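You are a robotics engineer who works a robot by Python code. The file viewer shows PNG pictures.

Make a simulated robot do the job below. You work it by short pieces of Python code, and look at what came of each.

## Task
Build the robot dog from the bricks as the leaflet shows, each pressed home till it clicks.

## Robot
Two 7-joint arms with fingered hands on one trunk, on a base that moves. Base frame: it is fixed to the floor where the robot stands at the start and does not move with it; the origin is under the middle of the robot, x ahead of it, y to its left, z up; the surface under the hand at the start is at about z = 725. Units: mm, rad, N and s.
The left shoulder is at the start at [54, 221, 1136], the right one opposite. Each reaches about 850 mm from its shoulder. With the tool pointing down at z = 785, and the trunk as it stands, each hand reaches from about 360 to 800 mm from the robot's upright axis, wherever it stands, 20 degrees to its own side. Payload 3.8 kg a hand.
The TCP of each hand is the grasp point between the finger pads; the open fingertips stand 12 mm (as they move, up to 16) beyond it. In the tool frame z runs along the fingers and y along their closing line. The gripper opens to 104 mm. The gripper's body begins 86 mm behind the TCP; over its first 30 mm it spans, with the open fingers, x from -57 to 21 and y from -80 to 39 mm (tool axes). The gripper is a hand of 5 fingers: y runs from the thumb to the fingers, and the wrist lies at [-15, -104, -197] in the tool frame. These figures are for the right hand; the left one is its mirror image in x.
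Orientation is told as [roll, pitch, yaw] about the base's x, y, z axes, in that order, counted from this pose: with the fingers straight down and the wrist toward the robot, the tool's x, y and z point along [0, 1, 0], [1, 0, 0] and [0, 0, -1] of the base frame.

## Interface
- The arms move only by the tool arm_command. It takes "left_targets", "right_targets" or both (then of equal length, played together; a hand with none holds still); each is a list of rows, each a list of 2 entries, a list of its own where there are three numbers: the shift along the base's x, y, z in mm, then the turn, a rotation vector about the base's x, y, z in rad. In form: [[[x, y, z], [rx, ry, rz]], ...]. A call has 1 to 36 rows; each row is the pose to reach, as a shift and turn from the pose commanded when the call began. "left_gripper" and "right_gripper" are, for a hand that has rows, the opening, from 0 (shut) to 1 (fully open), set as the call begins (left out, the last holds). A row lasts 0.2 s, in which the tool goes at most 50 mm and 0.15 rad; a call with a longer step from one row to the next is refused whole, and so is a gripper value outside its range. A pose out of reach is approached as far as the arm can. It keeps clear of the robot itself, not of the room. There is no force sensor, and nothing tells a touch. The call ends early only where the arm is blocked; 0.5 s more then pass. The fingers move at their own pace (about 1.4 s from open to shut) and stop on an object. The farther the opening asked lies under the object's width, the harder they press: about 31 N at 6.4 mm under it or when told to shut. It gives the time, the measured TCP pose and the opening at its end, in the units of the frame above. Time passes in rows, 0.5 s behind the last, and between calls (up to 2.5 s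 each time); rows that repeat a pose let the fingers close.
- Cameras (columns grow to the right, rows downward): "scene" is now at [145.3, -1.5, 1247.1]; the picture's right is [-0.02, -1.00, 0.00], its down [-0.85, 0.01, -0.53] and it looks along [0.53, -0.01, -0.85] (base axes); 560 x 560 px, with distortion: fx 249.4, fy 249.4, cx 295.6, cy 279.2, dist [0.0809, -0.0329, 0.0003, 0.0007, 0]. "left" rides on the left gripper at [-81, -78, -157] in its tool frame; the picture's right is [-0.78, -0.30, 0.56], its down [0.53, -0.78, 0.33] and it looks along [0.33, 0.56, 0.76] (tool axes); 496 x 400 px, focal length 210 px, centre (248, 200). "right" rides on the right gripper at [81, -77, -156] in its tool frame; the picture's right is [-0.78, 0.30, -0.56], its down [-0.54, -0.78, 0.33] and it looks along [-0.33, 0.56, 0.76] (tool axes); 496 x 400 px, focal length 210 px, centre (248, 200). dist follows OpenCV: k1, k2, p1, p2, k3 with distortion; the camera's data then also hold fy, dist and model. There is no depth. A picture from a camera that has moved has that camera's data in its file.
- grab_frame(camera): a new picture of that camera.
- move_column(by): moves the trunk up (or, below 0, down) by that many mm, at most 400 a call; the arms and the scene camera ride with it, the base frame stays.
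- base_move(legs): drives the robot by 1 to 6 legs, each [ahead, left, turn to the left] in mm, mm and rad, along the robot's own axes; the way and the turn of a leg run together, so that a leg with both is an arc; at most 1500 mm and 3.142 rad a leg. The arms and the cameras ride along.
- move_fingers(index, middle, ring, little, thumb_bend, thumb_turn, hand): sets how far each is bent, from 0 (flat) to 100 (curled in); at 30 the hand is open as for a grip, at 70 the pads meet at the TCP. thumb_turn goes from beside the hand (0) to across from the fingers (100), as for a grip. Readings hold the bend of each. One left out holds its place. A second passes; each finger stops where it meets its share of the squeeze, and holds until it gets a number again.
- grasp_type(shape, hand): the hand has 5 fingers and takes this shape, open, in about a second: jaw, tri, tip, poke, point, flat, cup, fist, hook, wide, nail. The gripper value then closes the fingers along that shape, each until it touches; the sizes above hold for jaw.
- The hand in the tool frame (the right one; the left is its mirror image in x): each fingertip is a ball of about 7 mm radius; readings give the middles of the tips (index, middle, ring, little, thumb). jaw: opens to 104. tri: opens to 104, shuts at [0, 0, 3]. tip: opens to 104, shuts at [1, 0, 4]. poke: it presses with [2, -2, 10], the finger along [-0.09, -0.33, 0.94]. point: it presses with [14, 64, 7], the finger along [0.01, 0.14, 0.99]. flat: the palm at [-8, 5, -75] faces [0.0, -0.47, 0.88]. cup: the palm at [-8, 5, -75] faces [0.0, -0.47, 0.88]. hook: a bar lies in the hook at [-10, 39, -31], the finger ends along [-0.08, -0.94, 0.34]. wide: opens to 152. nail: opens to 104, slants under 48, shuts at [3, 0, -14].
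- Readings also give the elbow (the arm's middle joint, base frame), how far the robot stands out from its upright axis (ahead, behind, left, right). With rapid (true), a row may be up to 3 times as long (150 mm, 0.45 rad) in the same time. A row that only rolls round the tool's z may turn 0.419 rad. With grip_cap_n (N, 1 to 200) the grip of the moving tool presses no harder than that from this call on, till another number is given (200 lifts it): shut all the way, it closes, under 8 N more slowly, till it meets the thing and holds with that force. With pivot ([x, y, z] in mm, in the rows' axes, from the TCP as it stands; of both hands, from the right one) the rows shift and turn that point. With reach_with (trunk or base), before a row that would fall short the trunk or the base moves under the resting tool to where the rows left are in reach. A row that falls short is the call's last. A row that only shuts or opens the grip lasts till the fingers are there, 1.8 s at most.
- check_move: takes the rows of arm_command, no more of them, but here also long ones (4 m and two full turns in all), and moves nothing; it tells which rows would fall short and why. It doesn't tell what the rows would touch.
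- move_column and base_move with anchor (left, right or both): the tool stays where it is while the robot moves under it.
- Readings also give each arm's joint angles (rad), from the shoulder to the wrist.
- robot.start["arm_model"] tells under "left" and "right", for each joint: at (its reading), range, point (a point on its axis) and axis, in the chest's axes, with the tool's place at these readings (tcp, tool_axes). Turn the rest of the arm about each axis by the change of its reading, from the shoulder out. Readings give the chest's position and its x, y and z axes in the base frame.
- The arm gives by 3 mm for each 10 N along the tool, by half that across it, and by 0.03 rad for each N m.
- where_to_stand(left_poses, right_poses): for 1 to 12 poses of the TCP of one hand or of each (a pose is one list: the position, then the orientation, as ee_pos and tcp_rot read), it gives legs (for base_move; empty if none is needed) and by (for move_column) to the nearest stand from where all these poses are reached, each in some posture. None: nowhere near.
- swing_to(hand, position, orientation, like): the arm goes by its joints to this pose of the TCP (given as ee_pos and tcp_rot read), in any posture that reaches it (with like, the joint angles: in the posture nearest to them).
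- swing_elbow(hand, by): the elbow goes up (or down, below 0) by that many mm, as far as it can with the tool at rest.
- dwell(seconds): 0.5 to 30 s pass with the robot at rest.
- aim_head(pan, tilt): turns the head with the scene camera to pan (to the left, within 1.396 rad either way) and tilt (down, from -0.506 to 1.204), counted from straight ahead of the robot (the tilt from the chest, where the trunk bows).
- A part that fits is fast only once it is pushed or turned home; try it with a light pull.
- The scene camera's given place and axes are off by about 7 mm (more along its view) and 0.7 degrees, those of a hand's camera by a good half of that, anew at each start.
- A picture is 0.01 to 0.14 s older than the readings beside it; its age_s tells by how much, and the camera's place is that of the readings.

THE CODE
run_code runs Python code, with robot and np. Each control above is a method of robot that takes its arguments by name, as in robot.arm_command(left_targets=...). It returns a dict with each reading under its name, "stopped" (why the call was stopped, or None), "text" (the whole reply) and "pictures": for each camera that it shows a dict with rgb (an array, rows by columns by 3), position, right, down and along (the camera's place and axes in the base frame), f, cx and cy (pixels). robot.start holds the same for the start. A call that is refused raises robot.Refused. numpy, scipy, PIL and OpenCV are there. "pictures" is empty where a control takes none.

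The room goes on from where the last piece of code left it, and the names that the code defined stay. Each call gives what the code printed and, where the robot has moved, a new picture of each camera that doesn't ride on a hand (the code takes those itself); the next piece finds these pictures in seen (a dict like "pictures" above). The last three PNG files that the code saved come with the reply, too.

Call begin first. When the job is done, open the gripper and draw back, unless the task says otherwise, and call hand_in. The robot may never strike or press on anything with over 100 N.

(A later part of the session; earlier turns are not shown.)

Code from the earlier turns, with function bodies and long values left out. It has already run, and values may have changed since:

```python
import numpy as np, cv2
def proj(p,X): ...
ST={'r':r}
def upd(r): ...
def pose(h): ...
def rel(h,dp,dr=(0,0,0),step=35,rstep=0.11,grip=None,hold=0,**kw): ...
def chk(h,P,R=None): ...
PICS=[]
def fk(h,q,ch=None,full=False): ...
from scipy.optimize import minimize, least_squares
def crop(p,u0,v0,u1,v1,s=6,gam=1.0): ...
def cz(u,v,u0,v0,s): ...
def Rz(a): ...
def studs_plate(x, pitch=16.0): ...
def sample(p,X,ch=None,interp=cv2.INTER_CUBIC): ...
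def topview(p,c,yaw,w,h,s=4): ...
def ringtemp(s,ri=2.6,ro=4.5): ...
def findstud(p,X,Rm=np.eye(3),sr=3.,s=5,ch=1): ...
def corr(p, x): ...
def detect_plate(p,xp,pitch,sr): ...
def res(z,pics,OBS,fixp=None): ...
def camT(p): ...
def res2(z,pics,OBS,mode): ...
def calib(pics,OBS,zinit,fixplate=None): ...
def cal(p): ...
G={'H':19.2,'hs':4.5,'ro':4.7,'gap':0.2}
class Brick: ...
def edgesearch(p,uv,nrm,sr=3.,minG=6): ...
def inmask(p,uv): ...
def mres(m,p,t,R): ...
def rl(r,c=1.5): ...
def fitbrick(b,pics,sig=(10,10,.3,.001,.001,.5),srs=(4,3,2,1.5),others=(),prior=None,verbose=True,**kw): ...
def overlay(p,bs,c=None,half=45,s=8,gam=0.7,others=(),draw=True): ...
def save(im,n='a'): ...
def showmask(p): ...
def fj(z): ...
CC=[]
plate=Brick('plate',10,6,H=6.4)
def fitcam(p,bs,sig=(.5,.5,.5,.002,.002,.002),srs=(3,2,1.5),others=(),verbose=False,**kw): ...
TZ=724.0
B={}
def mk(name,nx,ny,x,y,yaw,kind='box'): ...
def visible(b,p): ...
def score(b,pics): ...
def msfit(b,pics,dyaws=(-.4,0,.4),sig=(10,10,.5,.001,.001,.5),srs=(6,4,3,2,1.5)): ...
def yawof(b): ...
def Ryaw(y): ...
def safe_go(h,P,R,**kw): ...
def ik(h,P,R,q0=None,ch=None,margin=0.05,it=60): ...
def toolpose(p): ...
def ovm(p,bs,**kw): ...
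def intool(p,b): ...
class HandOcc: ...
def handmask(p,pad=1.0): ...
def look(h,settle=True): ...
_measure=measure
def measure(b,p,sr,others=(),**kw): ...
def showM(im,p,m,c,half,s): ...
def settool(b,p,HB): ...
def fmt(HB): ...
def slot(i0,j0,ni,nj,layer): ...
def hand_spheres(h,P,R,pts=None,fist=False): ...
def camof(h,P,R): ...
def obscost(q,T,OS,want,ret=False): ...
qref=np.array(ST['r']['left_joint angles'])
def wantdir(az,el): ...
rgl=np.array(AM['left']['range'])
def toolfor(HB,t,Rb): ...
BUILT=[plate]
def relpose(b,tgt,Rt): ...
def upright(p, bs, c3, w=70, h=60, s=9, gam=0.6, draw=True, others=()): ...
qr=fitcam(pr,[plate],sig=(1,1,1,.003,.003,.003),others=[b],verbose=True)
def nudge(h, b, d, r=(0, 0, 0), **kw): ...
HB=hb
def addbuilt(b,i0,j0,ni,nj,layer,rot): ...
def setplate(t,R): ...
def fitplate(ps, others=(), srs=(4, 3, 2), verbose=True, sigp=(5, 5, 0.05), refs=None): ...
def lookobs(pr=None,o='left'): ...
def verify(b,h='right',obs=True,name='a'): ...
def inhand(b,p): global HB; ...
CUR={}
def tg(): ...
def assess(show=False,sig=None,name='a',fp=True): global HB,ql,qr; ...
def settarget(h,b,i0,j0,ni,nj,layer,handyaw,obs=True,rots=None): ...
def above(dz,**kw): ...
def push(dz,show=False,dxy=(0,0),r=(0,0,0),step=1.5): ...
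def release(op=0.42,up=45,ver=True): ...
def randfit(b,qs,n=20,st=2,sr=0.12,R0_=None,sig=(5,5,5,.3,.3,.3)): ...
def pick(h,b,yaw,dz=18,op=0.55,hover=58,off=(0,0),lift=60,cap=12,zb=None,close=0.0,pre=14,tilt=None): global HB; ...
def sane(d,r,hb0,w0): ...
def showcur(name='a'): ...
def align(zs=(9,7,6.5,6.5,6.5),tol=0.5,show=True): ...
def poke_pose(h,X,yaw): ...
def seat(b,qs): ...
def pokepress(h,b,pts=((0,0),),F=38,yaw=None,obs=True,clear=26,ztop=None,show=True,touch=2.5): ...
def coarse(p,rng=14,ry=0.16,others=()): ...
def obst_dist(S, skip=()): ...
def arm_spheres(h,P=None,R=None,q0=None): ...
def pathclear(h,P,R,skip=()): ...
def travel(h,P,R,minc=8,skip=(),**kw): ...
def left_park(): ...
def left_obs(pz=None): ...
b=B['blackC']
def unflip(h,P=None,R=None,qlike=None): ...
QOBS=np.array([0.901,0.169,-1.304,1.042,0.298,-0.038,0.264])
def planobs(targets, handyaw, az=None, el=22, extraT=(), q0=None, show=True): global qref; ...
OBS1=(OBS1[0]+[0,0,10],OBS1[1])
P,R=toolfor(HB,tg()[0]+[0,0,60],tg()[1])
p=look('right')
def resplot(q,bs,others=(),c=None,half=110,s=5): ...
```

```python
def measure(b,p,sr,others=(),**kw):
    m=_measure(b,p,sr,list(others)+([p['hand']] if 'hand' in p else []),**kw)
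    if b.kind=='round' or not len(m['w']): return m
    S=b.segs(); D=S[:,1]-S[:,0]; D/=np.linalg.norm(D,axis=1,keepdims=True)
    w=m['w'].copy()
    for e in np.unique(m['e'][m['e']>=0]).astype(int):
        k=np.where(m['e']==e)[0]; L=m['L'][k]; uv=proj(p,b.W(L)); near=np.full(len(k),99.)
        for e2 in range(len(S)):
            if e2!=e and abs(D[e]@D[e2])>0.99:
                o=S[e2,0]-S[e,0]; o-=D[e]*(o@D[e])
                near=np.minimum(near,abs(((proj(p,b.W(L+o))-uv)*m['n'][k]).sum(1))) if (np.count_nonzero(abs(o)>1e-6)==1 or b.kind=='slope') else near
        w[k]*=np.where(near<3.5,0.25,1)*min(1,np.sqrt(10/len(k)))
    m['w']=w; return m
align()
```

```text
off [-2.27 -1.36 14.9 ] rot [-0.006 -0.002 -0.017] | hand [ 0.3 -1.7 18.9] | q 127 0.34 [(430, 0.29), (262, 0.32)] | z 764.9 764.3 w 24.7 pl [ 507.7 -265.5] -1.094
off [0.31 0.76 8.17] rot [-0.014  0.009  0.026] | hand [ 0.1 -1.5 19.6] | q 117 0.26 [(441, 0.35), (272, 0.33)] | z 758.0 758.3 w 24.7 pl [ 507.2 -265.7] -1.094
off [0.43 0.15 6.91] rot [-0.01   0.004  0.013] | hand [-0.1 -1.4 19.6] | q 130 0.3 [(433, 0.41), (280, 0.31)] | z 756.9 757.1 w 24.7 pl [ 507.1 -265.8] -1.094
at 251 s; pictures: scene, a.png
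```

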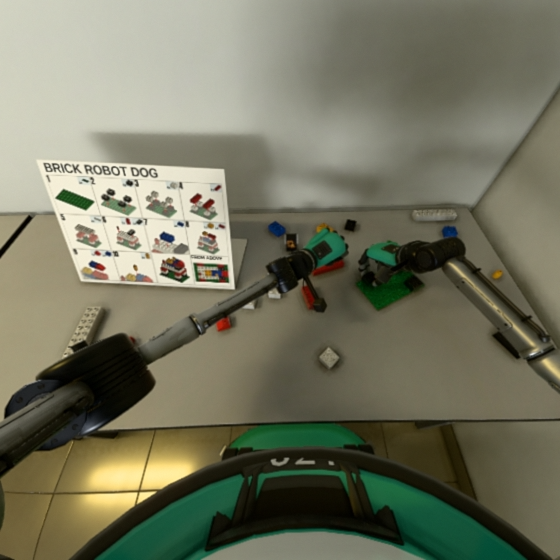

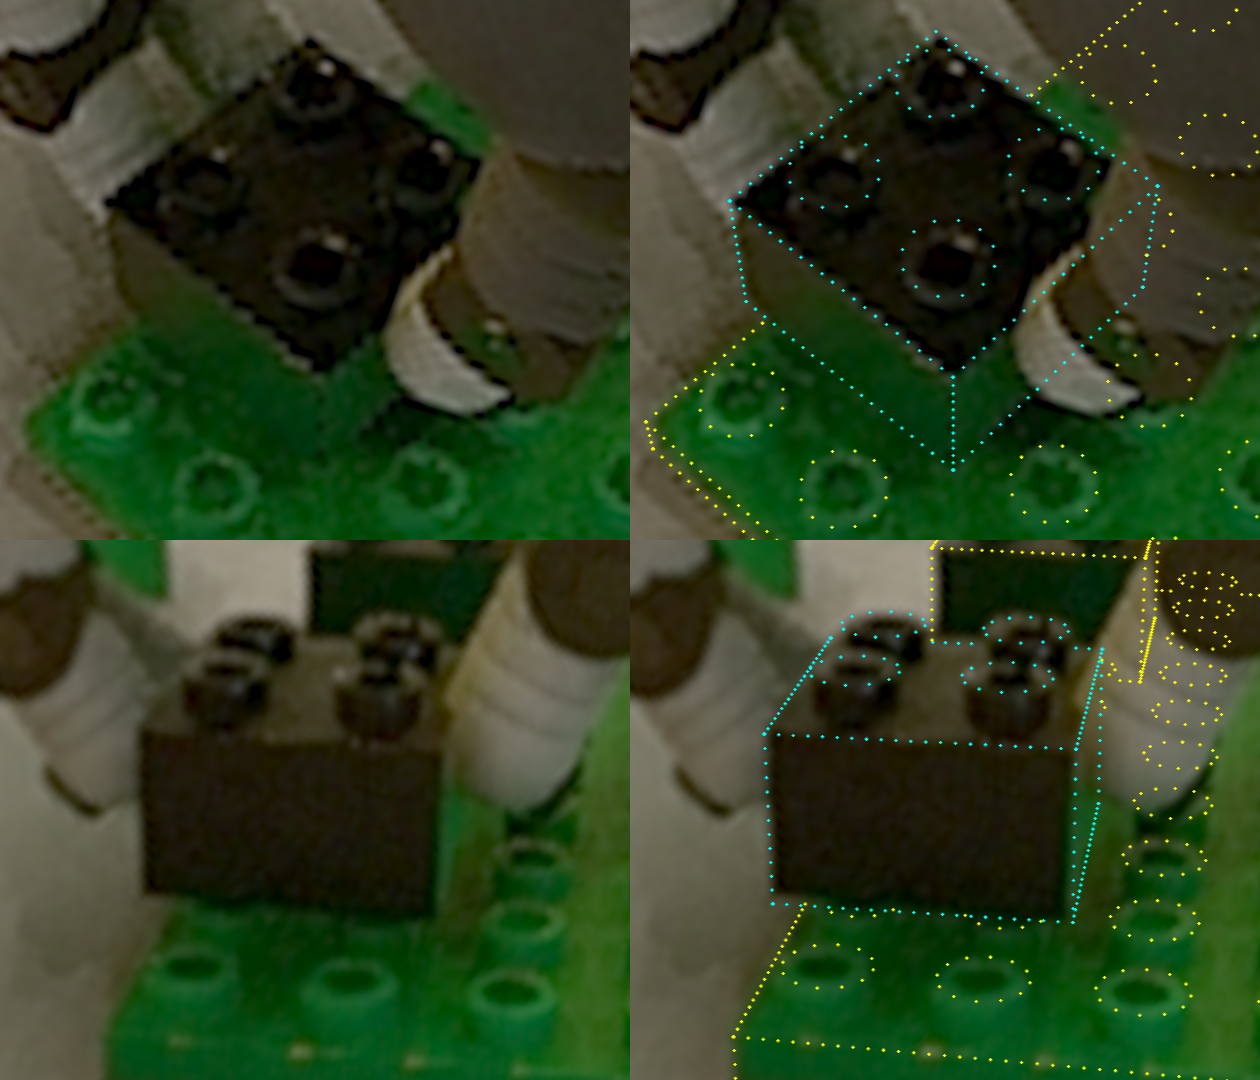

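```python
def insert(Fmax=38,cap=22,first=None):
    h=CUR['h']
    d,r=push(CUR['d'][2]-2.5 if first is None else first)
    d,r=push(2.5)
    if d[2]>3.7 or np.hypot(*d[:2])>2: showcur(); raise RuntimeError('not entered')
    rel(h,[0,0,0],grip=0.0,grip_cap_n=cap,hold=2)
    for k in range(12):
        d,r=push(min(3,max(1,(Fmax+1)*.3-CUR['defl'])))
        if np.hypot(*d[:2])>2.2 or abs(r[:2]).max()>0.1: showcur(); raise RuntimeError('skewed')
        if CUR['defl']/.3>Fmax-2: break
    showcur('b'); print(np.array(ST['r'][h+'_fingertips'])[[0,1,4]].tolist())
insert()
qs=release()
```

```text
off [0.61 0.39 2.85] rot [-0.001  0.013  0.008] | hand [ 0.1 -1.3 19.9] | q 118 0.28 [(429, 0.34), (292, 0.3)] | z 752.9 753.3 w 24.7 pl [ 507.8 -265.8] -1.095
   force ~ 2.2 N
off [0.92 0.65 1.88] rot [-0.018  0.019  0.028] | hand [-0.3 -1.1 20.1] | q 116 0.3 [(422, 0.34), (301, 0.31)] | z 752.4 752.5 w 24.8 pl [ 508.  -265.9] -1.094
   force ~ 7.7 N
off [0.98 0.57 1.71] rot [-0.028  0.01   0.011] | hand [-0.5 -1.1 19.7] | q 111 0.24 [(444, 0.37), (283, 0.34)] | z 752.0 752.0 w 22.3 pl [ 506.8 -265.4] -1.094
   force ~ 16.0 N
off [ 0.87  0.71 -0.99] rot [-0.015  0.013  0.011] | hand [-0.4 -1.  19.6] | q 85 0.27 [(438, 0.34), (294, 0.28)] | z 749.1 749.1 w 22.4 pl [ 506.7 -266.2] -1.095
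   force ~ 16.5 N
off [ 1.25  0.88 -1.39] rot [-0.023 -0.     0.021] | hand [-0.7 -1.  19.4] | q 89 0.26 [(427, 0.36), (309, 0.3)] | z 748.3 748.5 w 23.2 pl [ 507.1 -265.5] -1.096
   force ~ 24.6 N
off [ 0.89  0.74 -0.96] rot [ 0.001 -0.002 -0.002] | hand [-0.2 -1.5 18.7] | q 92 0.22 [(425, 0.35), (318, 0.32)] | z 748.0 748.3 w 23.2 pl [ 507.2 -265.5] -1.095
   force ~ 33.6 N
off [ 0.86  0.7  -1.21] rot [-0.002 -0.001  0.003] | hand [-0.1 -1.7 18.3] | q 102 0.31 [(432, 0.32), (302, 0.3)] | z 748.4 747.6 w 23.3 pl [ 507.5 -265.7] -1.094
   force ~ 36.9 N
[[8.0, 16.7, 4.5], [-8.0, 18.2, 3.3], [0.0, -22.9, 2.9]]
plate [ 507.4 -265.8  724.1] -1.0917 moved [-0.143 -0.126  0.003] [(450, 0.41), (325, 0.31)]
blackC seat off [ 0.51  0.16 -0.24] [-0.01   0.007 -0.014] (142, np.float64(0.28590546042534976))
at 265 s; pictures: scene, b.png, a.png
```

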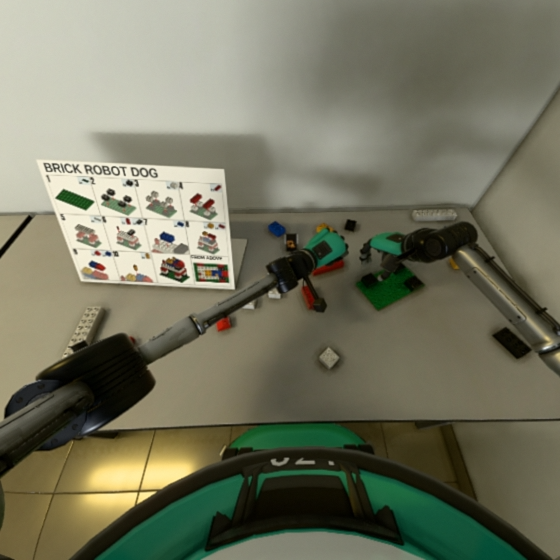

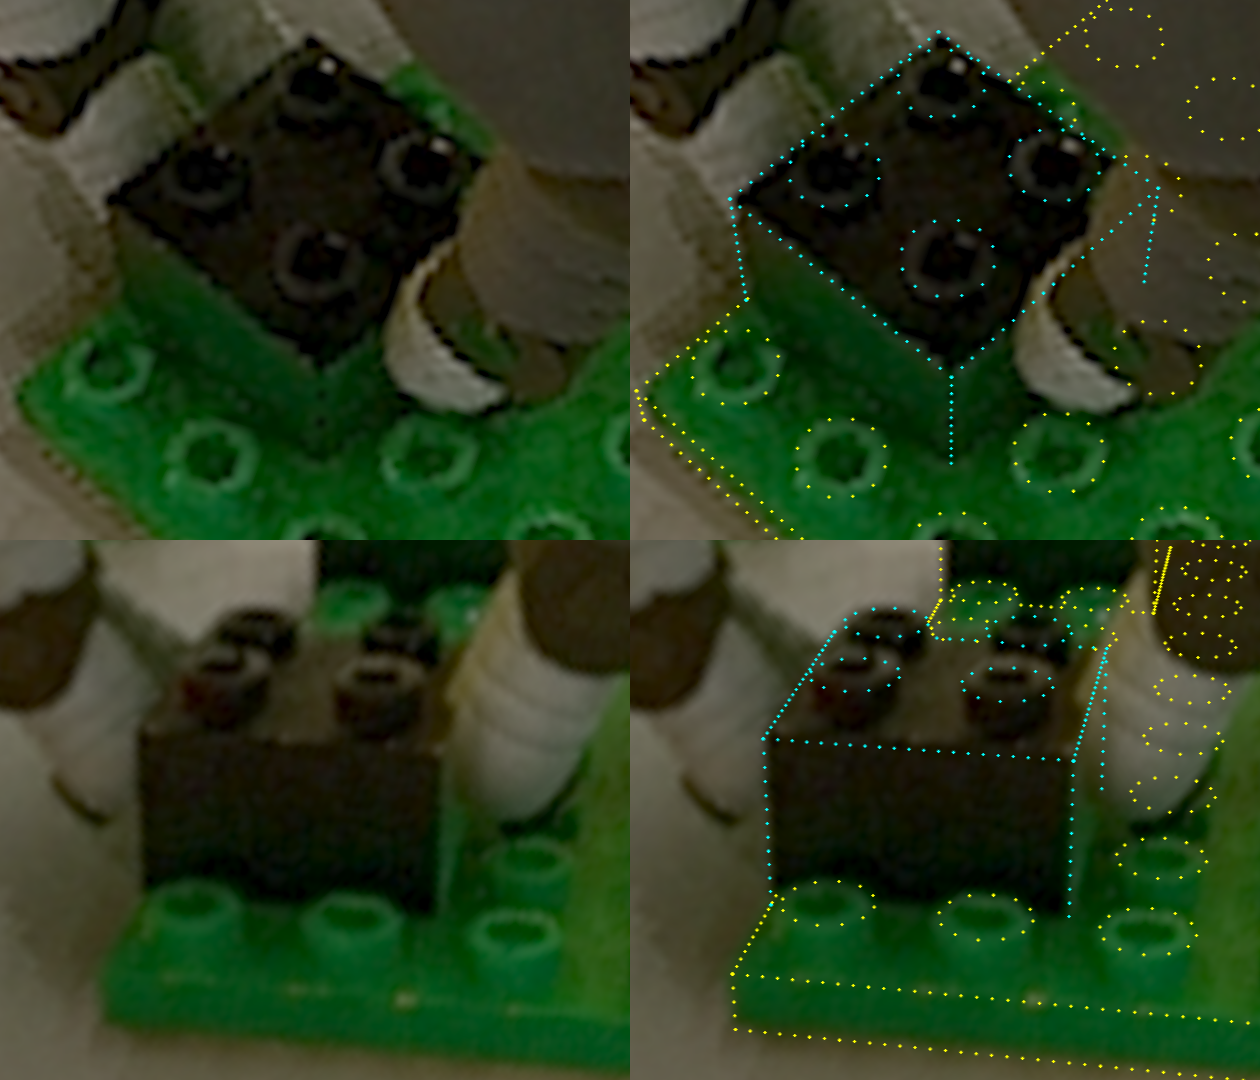

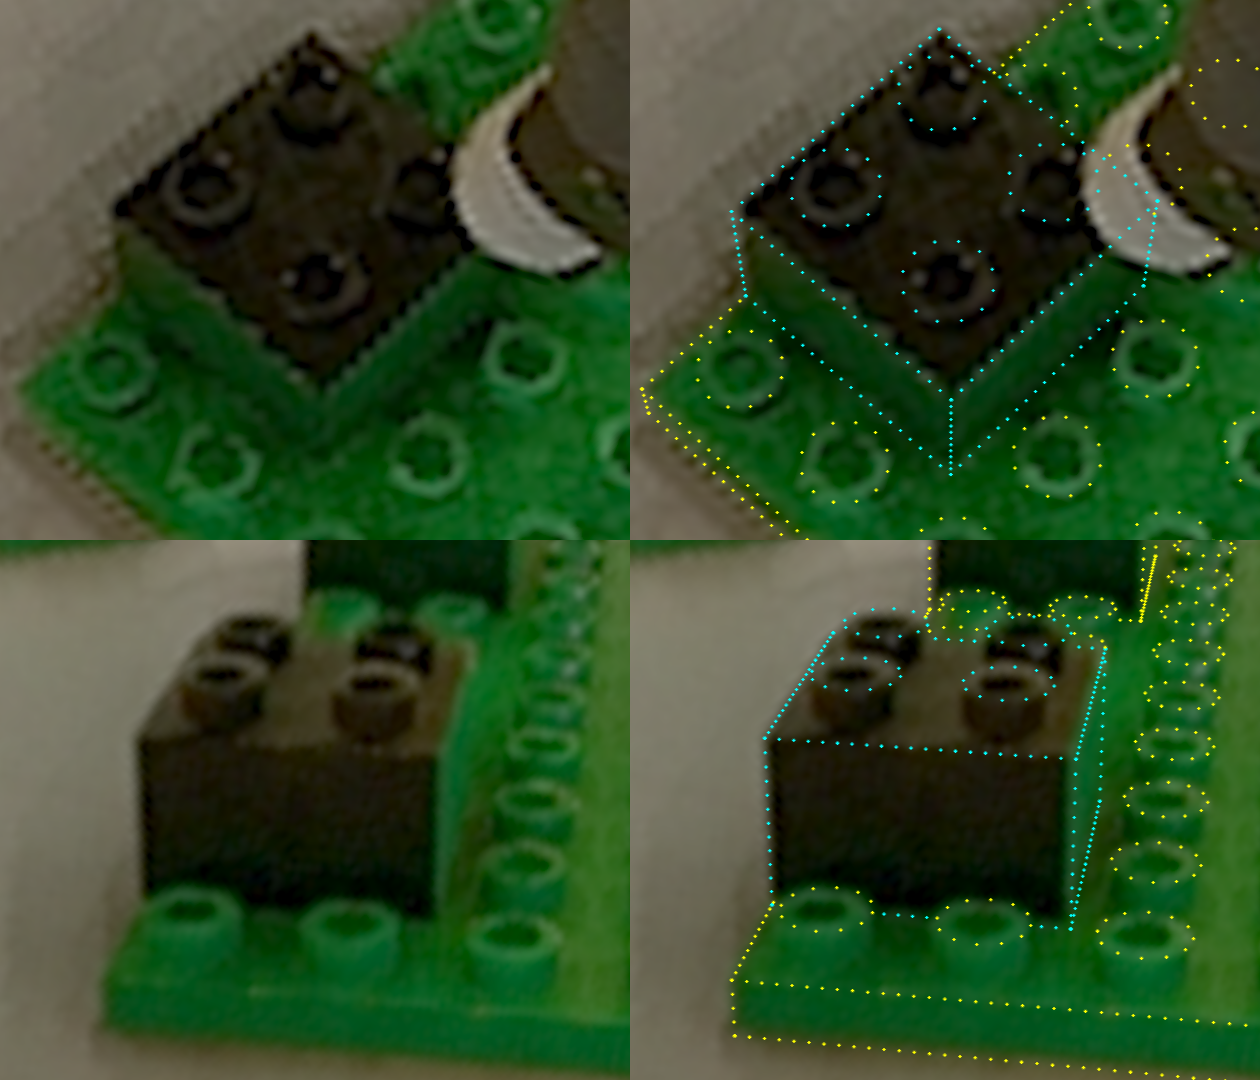

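```python
def resid_by_edge(o,pics):
    out={}
    for p in pics:
        m=measure(o,p,2); X=o.W(m['L']); r=mres(m,p,o.t,o.R)/m['w']
        for e in np.unique(m['e']):
            pass
    return out
def cost_geom(o,pics):
    fitbrick(o,pics,sig=(3,3,3,.001,.001,.1),srs=(2,1.5),verbose=False)
    rr=np.concatenate([mres(m,p,o.t,o.R)/m['w'] for m,p in zip(o.M,pics)]); w=np.concatenate([m['w'] for m in o.M])
    return round(float(np.average(np.minimum(rr**2,1),weights=w**2)**.5),3),round(o.t[2],2)
G0=dict(G)
for nm in('red6a','yellow4','blackB'):
    o=Brick('t',B[nm].nx,B[nm].ny); 
    if nm=='blackB': o.t=np.array([391.6,-383.3,724]);o.R=Rz(1.013)
    else: o.t=B[nm].t.copy();o.R=B[nm].R.copy()
    ps=sorted([p for p in CC if visible(o,p)],key=lambda p:np.linalg.norm(p['position']-o.t))[:6]
    for k,vals in (('gap',(0.2,0.6,1.0,1.4)),('H',(18.4,18.8,19.2,19.6)),('hs',(4,4.5,5))):
        res_=[]
        for v in vals: G.update(G0); G['gap']=0.6; G[k]=v; res_.append(cost_geom(o,ps))
        print(nm,k,res_)
G.update(G0)
```

```text
red6a gap [(0.237, np.float64(723.98)), (0.194, np.float64(724.23)), (0.199, np.float64(724.45)), (0.242, np.float64(724.66))]
red6a H [(0.199, np.float64(725.06)), (0.191, np.float64(724.65)), (0.195, np.float64(724.22)), (0.217, np.float64(723.8))]
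red6a hs [(0.238, np.float64(724.48)), (0.195, np.float64(724.23)), (0.218, np.float64(723.91))]
yellow4 gap [(0.342, np.float64(723.34)), (0.331, np.float64(723.41)), (0.339, np.float64(723.5)), (0.355, np.float64(723.59))]
yellow4 H [(0.333, np.float64(724.23)), (0.335, np.float64(723.82)), (0.331, np.float64(723.39)), (0.326, np.float64(723.03))]
yellow4 hs [(0.336, np.float64(723.84)), (0.332, np.float64(723.41)), (0.347, np.float64(722.96))]
blackB gap [(0.297, np.float64(723.35)), (0.227, np.float64(724.2)), (0.248, np.float64(724.84)), (0.339, np.float64(725.35))]
blackB H [(0.232, np.float64(725.0)), (0.226, np.float64(724.61)), (0.226, np.float64(724.21)), (0.236, np.float64(723.82))]
blackB hs [(0.228, np.float64(724.34)), (0.226, np.float64(724.21)), (0.247, np.float64(724.03))]
at 265 s; pictures: none, as the robot has not moved
```

```python
G['gap']=0.75
def wmed(r,w):
    if not len(r): return 9
    k=np.argsort(abs(r)); c=np.cumsum(w[k]**2); return float(abs(r[k])[np.searchsorted(c,c[-1]/2)])
_fitplate=fitplate
def fitplate(ps,others=(),verbose=True,refs=None,**kw):
    qs=_fitplate(ps,others=others,verbose=False,refs=refs,**kw)
    for q in qs:
        ms=[(measure(o,q,1.5,BUILT+list(others)),o) for o in (refs or BUILT)]
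        r=np.concatenate([mres(m,q,o.t,o.R)/m['w'] for m,o in ms]); w=np.concatenate([m['w'] for m,o in ms]); q['q']=(len(r),round(wmed(r,w),2))
    if verbose: print('plate',plate.t.round(1),round(yawof(plate),4),[q['q'] for q in qs])
    return qs
travel('right',[500,-300,870],Ryaw(0.2),grip=0.55)
left_park()
def trunk(by):
    r=upd(robot.move_column(by=by)); print(r['chest position'],r['chest axes'][0],r['trunk travel left (down, up)'],r['right_ee_pos'],r['left_ee_pos'])
travel('right',[500,-300,930],Ryaw(0.0))
trunk(-90)
b=B['blackD']
travel('right',[650,-220,830],Ryaw(-0.3))
print(chk('right',[b.t[0],b.t[1],TZ+19],Ryaw(-0.36)), pathclear('right',np.array([b.t[0],b.t[1],TZ+58]),Ryaw(-0.36)))
```

```text
right at [503.4, -298.9, 870.8] [-0.001, -0.003, 0.2] err [-3.4 -1.1 -0.8] [0.    0.003 0.   ] w 56.3
left at [422.7, 341.8, 929.7] [0.003, 0.003, 0.003] err [-2.7 -1.8  0.3] [-0.003 -0.003 -0.003] w 96.3
[25.6, 0.3, 1108.7] [0.9813, 0.0, -0.1927] [-185.0, 272.0] [498.2, -299.6, 841.7] [420.1, 341.2, 840.5]
every row is in reach
right fingertips at the last pose, as now bent (base frame): [[777.0, -192.0, 738.0], [771.0, -209.0, 738.0], [725.0, -209.0, 797.0], [720.0, -218.0, 804.0], [706.0, -175.0, 739.0]] [(16, 'backwall'), (16, 'blackD'), (391, 'other arm')]
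at 275 s; pictures: scene
```

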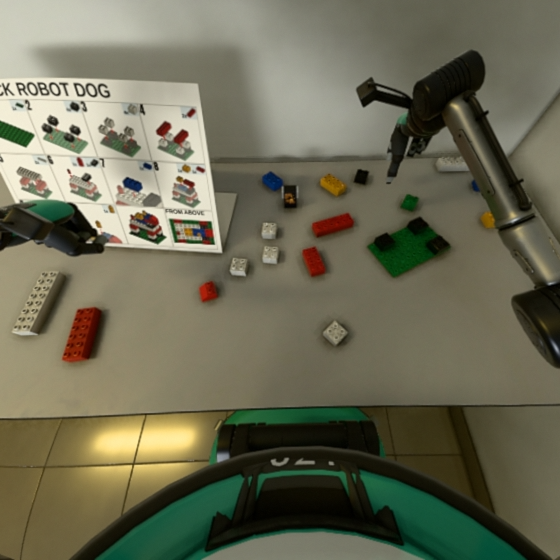

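```python
pw=look('right')
pick('right',b,-0.36,dz=19.5)
pw2=cal(PICS[-1])
ims=[]
for p in (pw,pw2):
    im=np.clip(topview(p,np.array([800,-200,TZ]),-np.pi/2,400,140,3)*1.5,0,255).astype(np.uint8)
    for x in range(740,870,10):
        v=int((870-x)*3); cv2.line(im,(590,v),(610,v),(0,255,255)); cv2.putText(im,str(x),(612,v+4),0,.4,(0,255,255))
    ims.append(im)
save(np.vstack(ims),'b')
```

```text
hover fit [ 740.2 -190.4  724. ] -0.368 (106, np.float64(0.06141169725049255))
before ('t', [0.18, 0.05, 19.8], 'rpy', [0.002, 0.0, 0.012])
closed 24.9 [[8.7, 18.4, 4.3], [-9.3, 18.5, 3.8], [0.6, -24.4, 3.6]]
held ('t', [-0.12, -1.7, 19.82], 'rpy', [-0.013, 0.001, 0.038]) (82, np.float64(0.11290735882076527)) 24.9
at 285 s; pictures: scene, a.png, b.png
```

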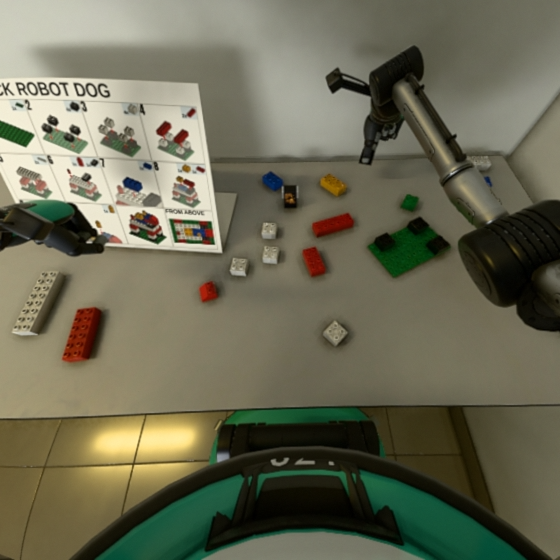

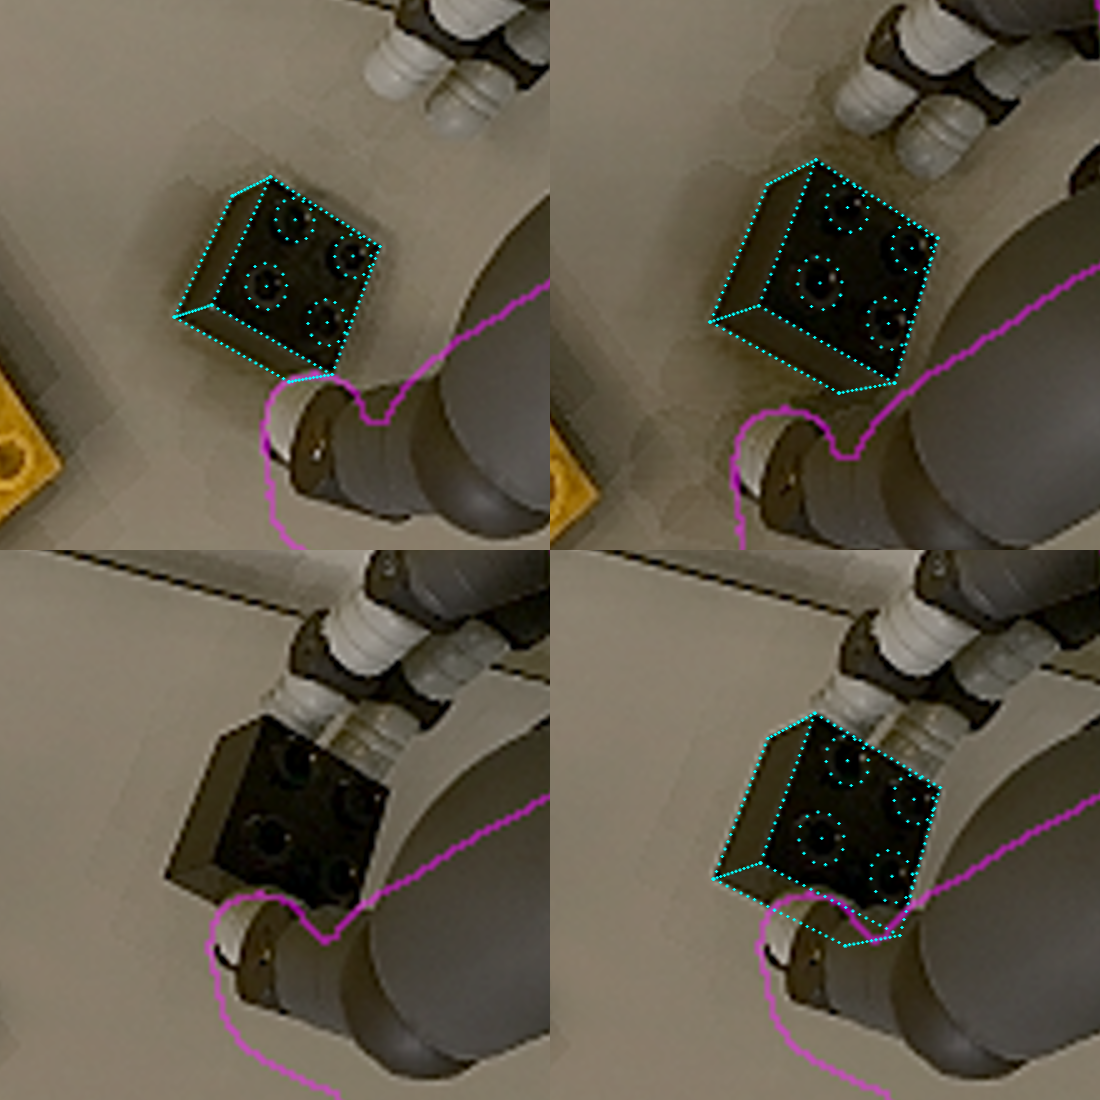

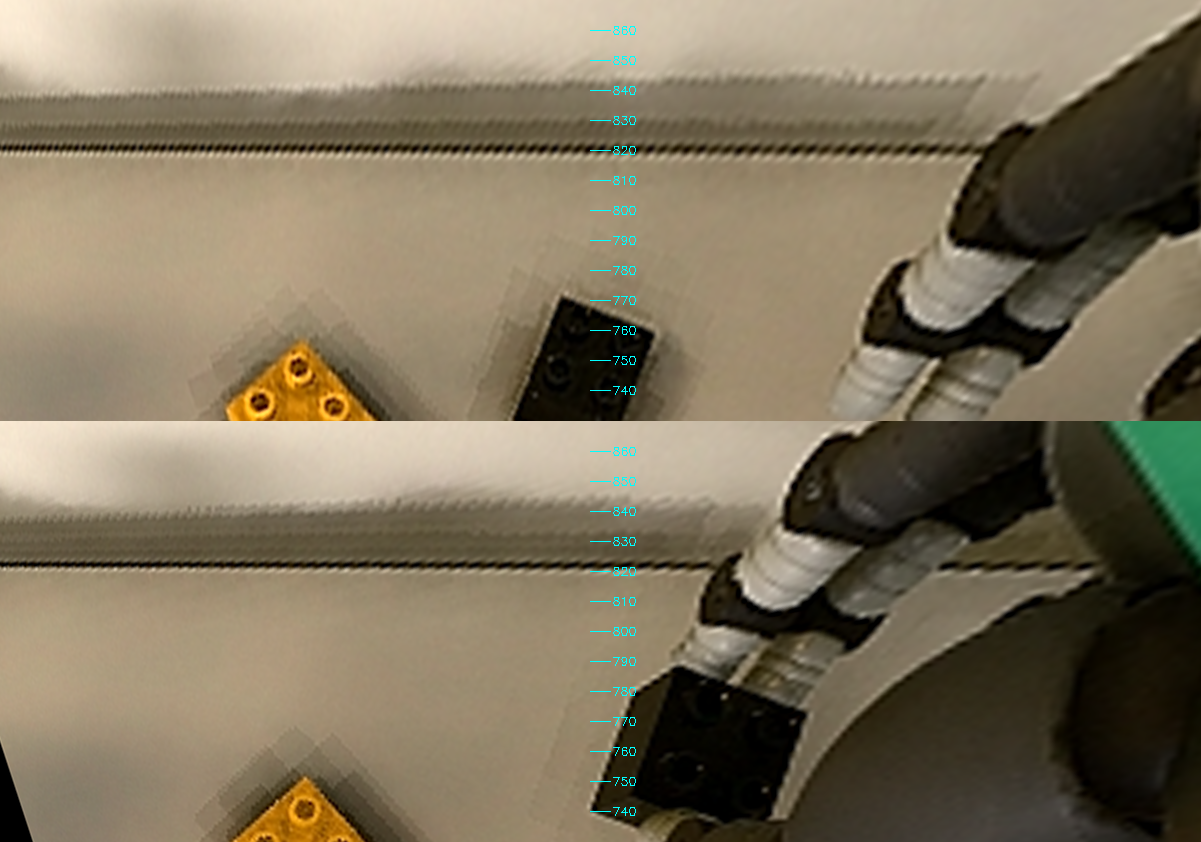

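```python
WALLX=835
def place(b,i0,j0,ni,nj,layer,obsp,h='right',handyaw=None,via=None,rots=None,hi=60,al=True):
    handyaw=yawof(plate)+np.pi/2 if handyaw is None else handyaw
    settarget(h,b,i0,j0,ni,nj,layer,handyaw,obs=obsp is not None,rots=rots)
    t,Rt=tg(); P,R=toolfor(HB,t+[0,0,hi],Rt)
    Pc,Rc=pose(h); ztop=max(o.t[2]+o.H+4.5 for o in BUILT)+HB[0][2]+30
    zt=max(P[2],ztop,815)
    if Pc[2]<zt-5: travel(h,[Pc[0],Pc[1],zt],Rc,skip=[b.name],minc=-5)
    if via is not None: travel(h,np.r_[via[0],zt],via[1],skip=[b.name])
    travel(h,[P[0],P[1],zt],R,skip=[b.name])
    if zt>P[2]+5: travel(h,P,R,skip=[b.name])
    p=look(h); settool(b,p,HB); print('coarse',coarse(p,rng=8,ry=.08)); q=fitplate([p],others=[b])[0]
    settool(b,q,HB); inhand(b,q)
    above(16,step=15)
    if obsp is not None and np.linalg.norm(pose('left')[0]-obsp[0])>4: left_obs(obsp)
    if al: align()
place(b,1,0,2,2,0,OBS1)
```

```text
seat tool pose [ 458.5 -237.4  750.4] [ 0.013 -0.     0.441]
coarse [ 9.68 -2.   -1.   -0.  ]
plate [ 506.5 -265.1  724.1] -1.0897 [(301, 0.16)]
held ('t', [0.27, -1.61, 19.82], 'rpy', [0.008, 0.0, 0.019]) (75, np.float64(0.1415819070222441)) 25.2
off [ 0.6  -1.03 15.73] rot [-0.006 -0.004 -0.011] | hand [ 0.5 -1.8 19.3] | q 145 0.24 [(219, 0.11), (272, 0.17)] | z 765.8 765.6 w 25.2 pl [ 506.9 -265. ] -1.093
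off [-0.43  0.54  9.37] rot [-0.004  0.     0.008] | hand [ 0.5 -2.  19.3] | q 141 0.22 [(234, 0.11), (277, 0.16)] | z 760.2 759.2 w 25.2 pl [ 506.8 -264.9] -1.093
off [0.63 0.54 6.71] rot [-0.004 -0.003 -0.01 ] | hand [ 0.2 -2.1 19.1] | q 136 0.23 [(218, 0.09), (267, 0.14)] | z 756.2 756.4 w 25.4 pl [ 506.  -265.1] -1.093
off [0.28 0.2  6.53] rot [ 0.002 -0.003  0.008] | hand [ 0.4 -2.2 18.8] | q 137 0.23 [(228, 0.08), (273, 0.16)] | z 755.3 755.9 w 25.4 pl [ 506.8 -265.2] -1.093
at 298 s; pictures: scene, a.png
```

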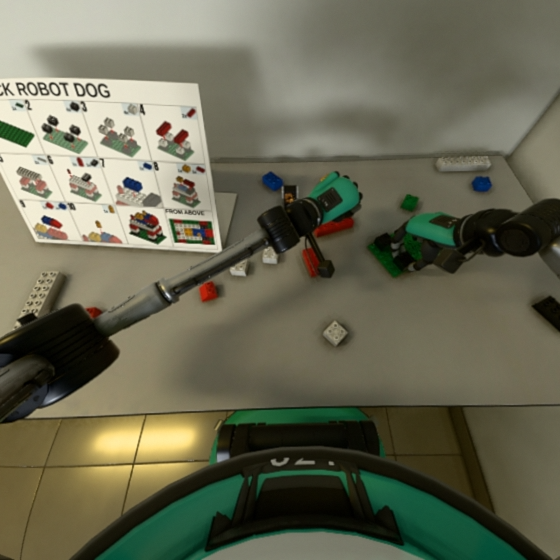

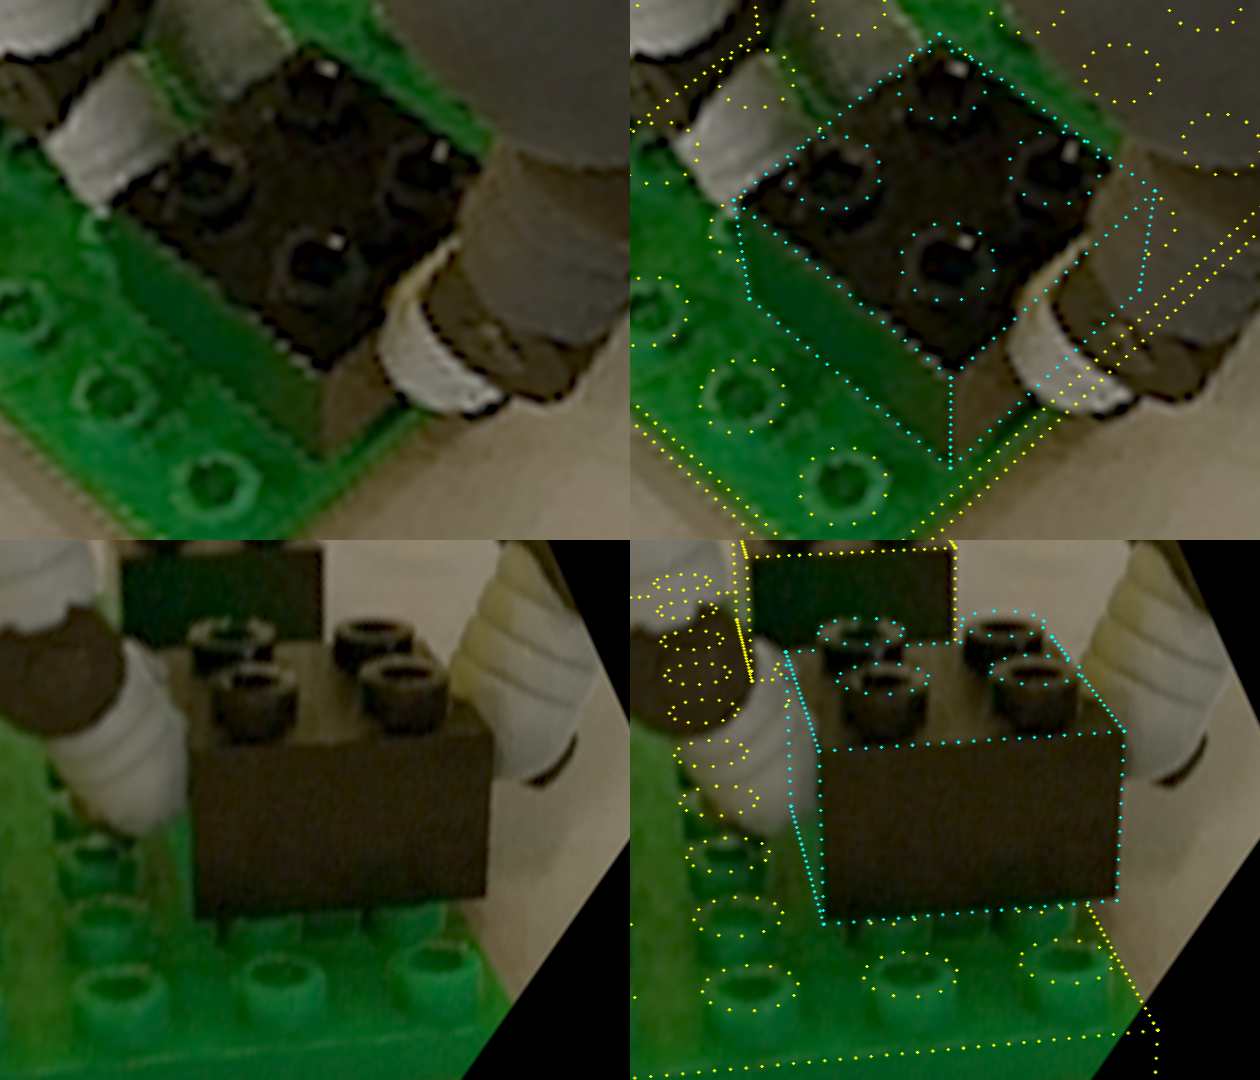

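```python
insert()
qs=release()
for o in BUILT[1:]: print(o.name,seat(o,qs))
print(ST['r']['right_joint angles'])
```

```text
off [ 0.33 -0.12  3.56] rot [-0.007 -0.     0.002] | hand [ 0.1 -2.2 19. ] | q 147 0.28 [(223, 0.07), (283, 0.15)] | z 753.6 753.1 w 25.8 pl [ 507.2 -265.5] -1.091
   force ~ 4.1 N
off [ 0.29 -0.12  3.3 ] rot [-0.011 -0.001  0.001] | hand [ 0.1 -2.4 18.6] | q 154 0.32 [(226, 0.09), (289, 0.15)] | z 752.6 752.5 w 26.0 pl [ 506.8 -265.4] -1.091
   force ~ 10.4 N
off [ 0.26 -0.18  2.76] rot [-0.012 -0.003  0.001] | hand [-0.  -2.1 18.5] | q 135 0.24 [(223, 0.11), (282, 0.14)] | z 751.6 751.8 w 24.0 pl [ 507.3 -265. ] -1.092
   force ~ 18.2 N
off [ 0.21 -0.07  0.24] rot [-0.008 -0.003  0.001] | hand [-0.2 -2.  18.6] | q 133 0.23 [(224, 0.12), (287, 0.17)] | z 748.3 749.4 w 23.9 pl [ 507.7 -265.5] -1.091
   force ~ 20.0 N
off [ 0.32 -0.    0.16] rot [-0.012 -0.001  0.005] | hand [-0.2 -2.  18.2] | q 124 0.2 [(223, 0.12), (262, 0.16)] | z 748.0 748.9 w 24.0 pl [ 507.7 -265.4] -1.09
   force ~ 28.6 N
off [0.27 0.02 0.25] rot [-0.005 -0.     0.004] | hand [-0.2 -2.1 18. ] | q 124 0.19 [(224, 0.09), (260, 0.17)] | z 749.4 748.8 w 24.1 pl [ 506.8 -264.5] -1.091
   force ~ 38.0 N
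[[8.8, 16.2, 4.0], [-8.7, 16.3, 2.8], [-0.9, -22.8, 2.1]]
plate [ 508.5 -263.7  724.1] -1.1037 [(281, 0.1), (340, 0.13)]
blackD seat off [ 0.23 -0.05  0.17] [-0.006  0.006 -0.   ] (163, np.float64(0.09833237856843348))
blackA (array([-0.54, -0.29, -0.09]), array([ 0.012, -0.003,  0.002]))
blackB (array([ 0.06, -0.13,  0.01]), array([-0.006,  0.003, -0.009]))
blackC (array([-0.  ,  0.03, -0.11]), array([-0.004,  0.009, -0.004]))
blackD (array([ 0.23, -0.05,  0.17]), array([-0.006,  0.006, -0.   ]))
[0.15, 0.925, -0.106, 2.208, 0.881, -1.175, 0.108]
at 311 s; pictures: scene, b.png, a.png
```

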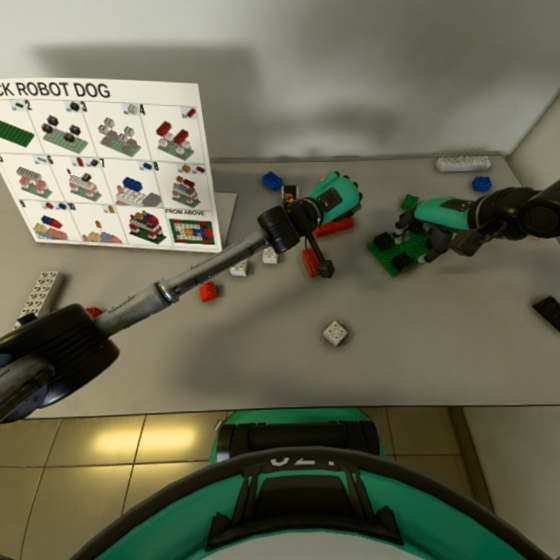

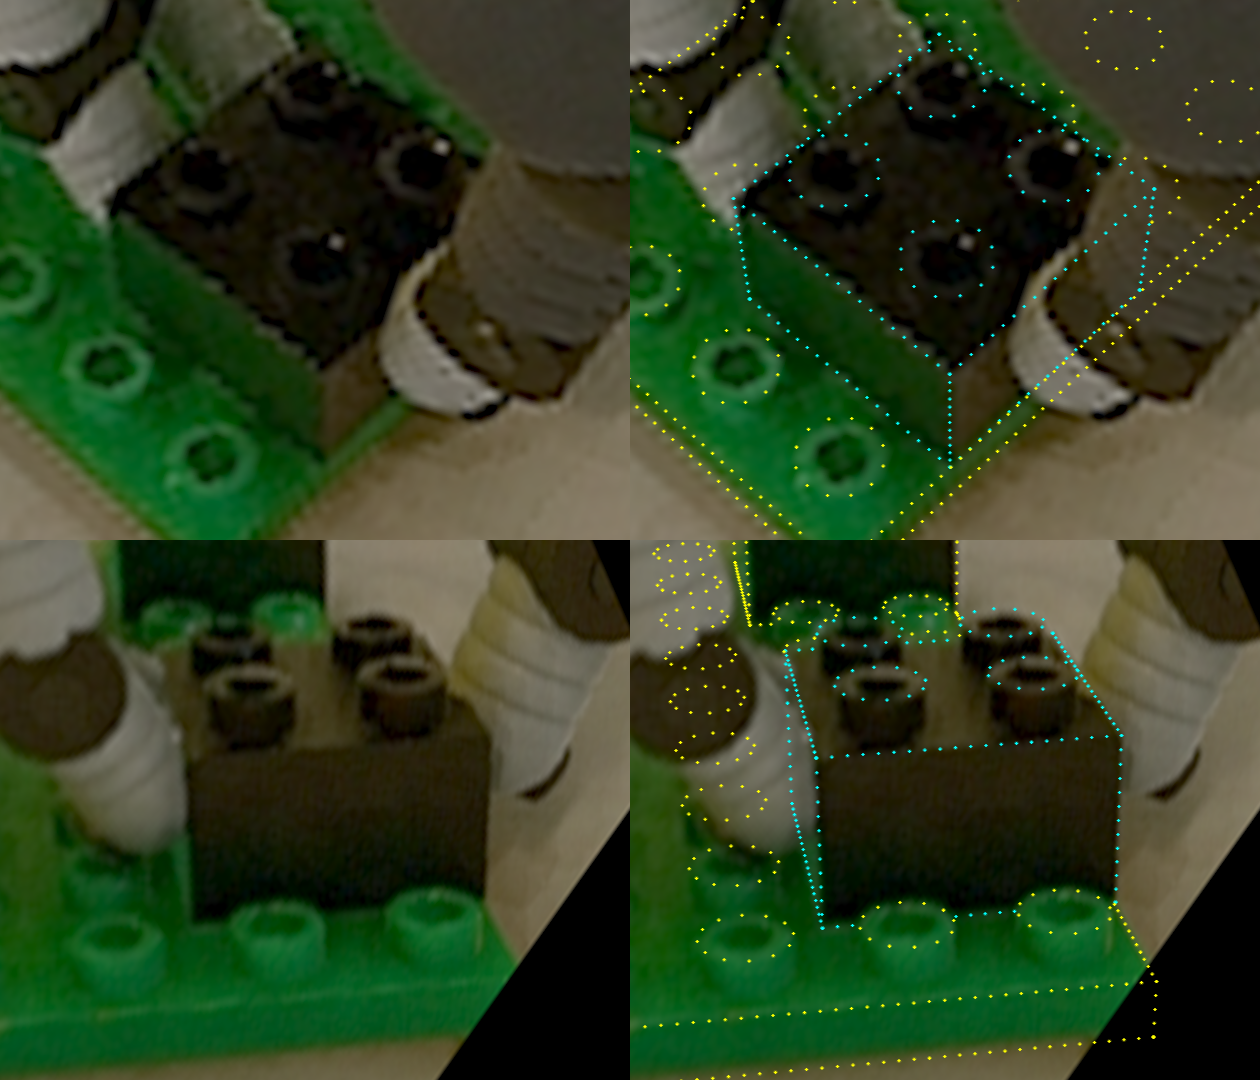

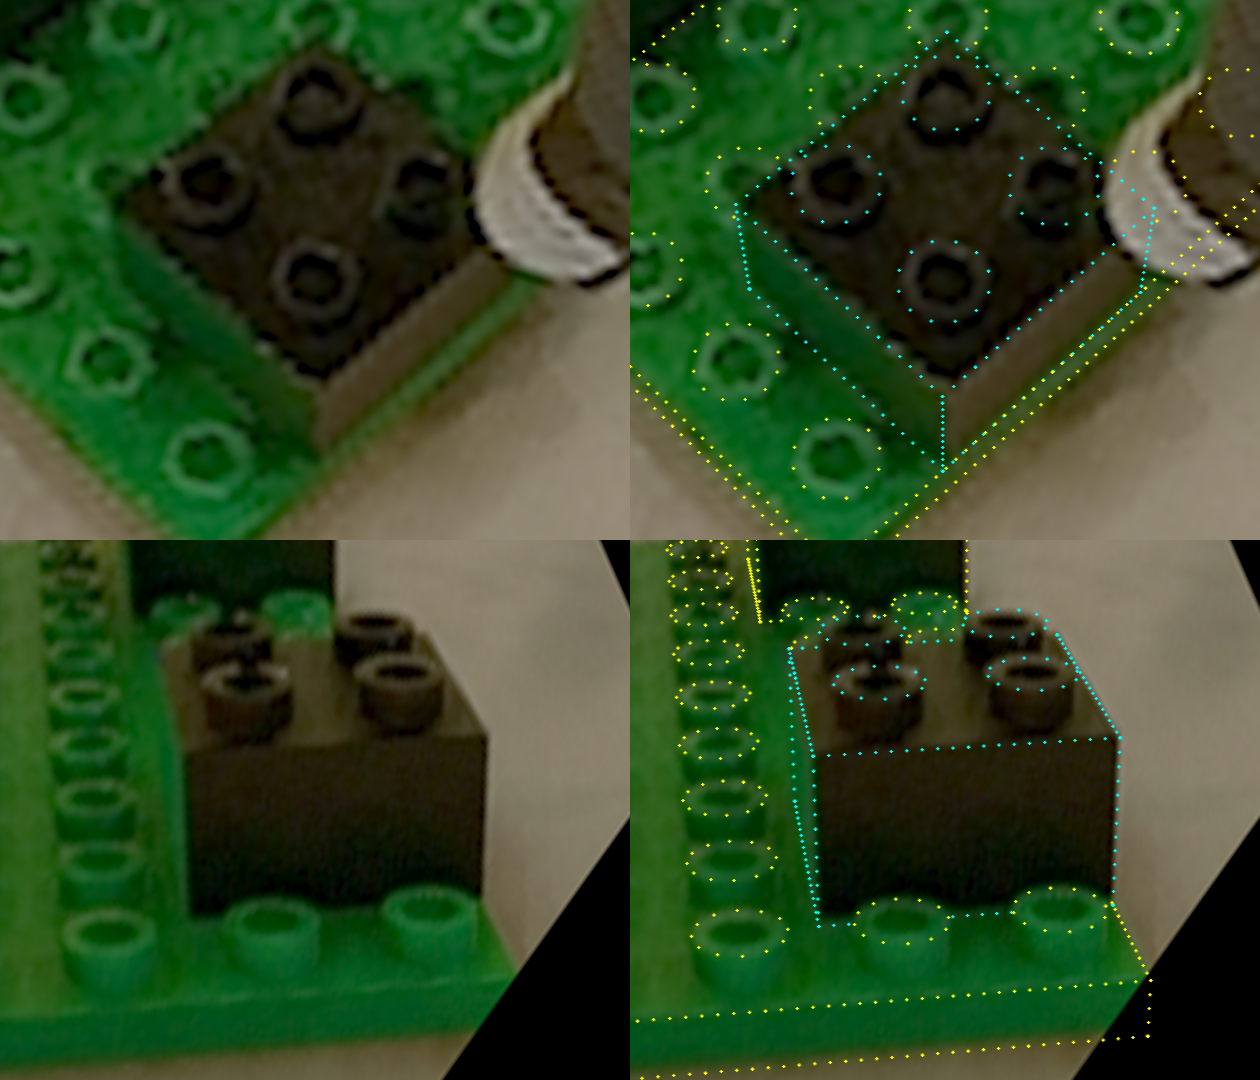

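```python
def fine_spheres(h,P,R,w):
    sx=1 if h=='right' else -1; y=w/2+7
    L=[]
    for x in(9,-9):
        L+=[(x*sx,y,4,7.5),(x*sx,y+6,-4,8),(x*sx,y+13,-13,9),(x*sx,y*.5+32,-42,11)]
    L+=[(0,-y,3,8),(0,-y-6,-5,9),(0,-y-12,-13,10),(0,-y*.5-30,-45,14),(-25*sx,10,-45,22),(-38*sx,10,-52,22)]
    L=np.array(L,float); return np.vstack([np.c_[P+L[:,:3]@R.T,L[:,3]],hand_spheres(h,P,R)[5:]])
def graspclear(h,b,yaw,op,dz=19.5,off=(0,0)):
    R=Ryaw(yaw); P=np.r_[b.t[:2],TZ+dz]+R@np.array([off[0],off[1],0.]); return [(round(float(d)),n) for d,n in obst_dist(fine_spheres(h,P,R,op*104),[b.name])[:3]]
def fetch(b,yaw,op=0.5,h='right',zt=825,via=None,**kw):
    k=np.round((yaw-yawof(b))/(np.pi/2)); yaw=yawof(b)+k*np.pi/2 if b.kind!='round' else yaw
    gc=graspclear(h,b,yaw,op,off=kw.get('off',(0,0))); print('grasp clearance',gc)
    if gc[0][0]<3: raise RuntimeError('tight')
    Pc,Rc=pose(h); ztop=max(zt,max(o.t[2]+o.H+4.5 for o in BUILT)+45)
    if Pc[2]<ztop-5: travel(h,[Pc[0],Pc[1],ztop],Rc,minc=-5)
    if via is not None: travel(h,np.r_[via[0],ztop],via[1],grip=op)
    travel(h,[b.t[0],b.t[1],ztop],Ryaw(yaw),grip=op)
    kw.setdefault('dz',19.5)
    pick(h,b,yaw,op=op,**kw)
for n in('whiteB','whiteC','whiteD'):
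    print(n,[ (y,graspclear('right',B[n],yawof(B[n])+y,0.5)) for y in(0,1.57)])
left_park()
b=B['whiteD']; fetch(b,-0.1)
```

```text
whiteB [(0, [(2, 'whiteC'), (35, 'red4'), (39, 'whiteD')]), (1.57, [(7, 'whiteD'), (19, 'red4'), (27, 'whiteC')])]
whiteC [(0, [(2, 'whiteB'), (12, 'box'), (49, 'whiteD')]), (1.57, [(22, 'box'), (45, 'leaflet'), (45, 'whiteB')])]
whiteD [(0, [(27, 'whiteB'), (31, 'slope'), (36, 'leaflet')]), (1.57, [(15, 'whiteB'), (26, 'slope'), (35, 'leaflet')])]
grasp clearance [(27, 'whiteB'), (31, 'slope'), (36, 'leaflet')]
hover fit [458.7 120.2 724. ] -0.127 (118, np.float64(0.13466746176504713))
before ('t', [-0.29, -1.14, 19.69], 'rpy', [-0.002, 0.006, -0.0])
closed 26.5 [[8.7, 17.8, 4.1], [-9.6, 18.4, 4.3], [-0.1, -23.7, 3.4]]
held ('t', [-0.42, -1.82, 19.61], 'rpy', [0.004, -0.003, 0.014]) (82, np.float64(0.12419800883847659)) 26.5
at 329 s; pictures: scene, a.png
```

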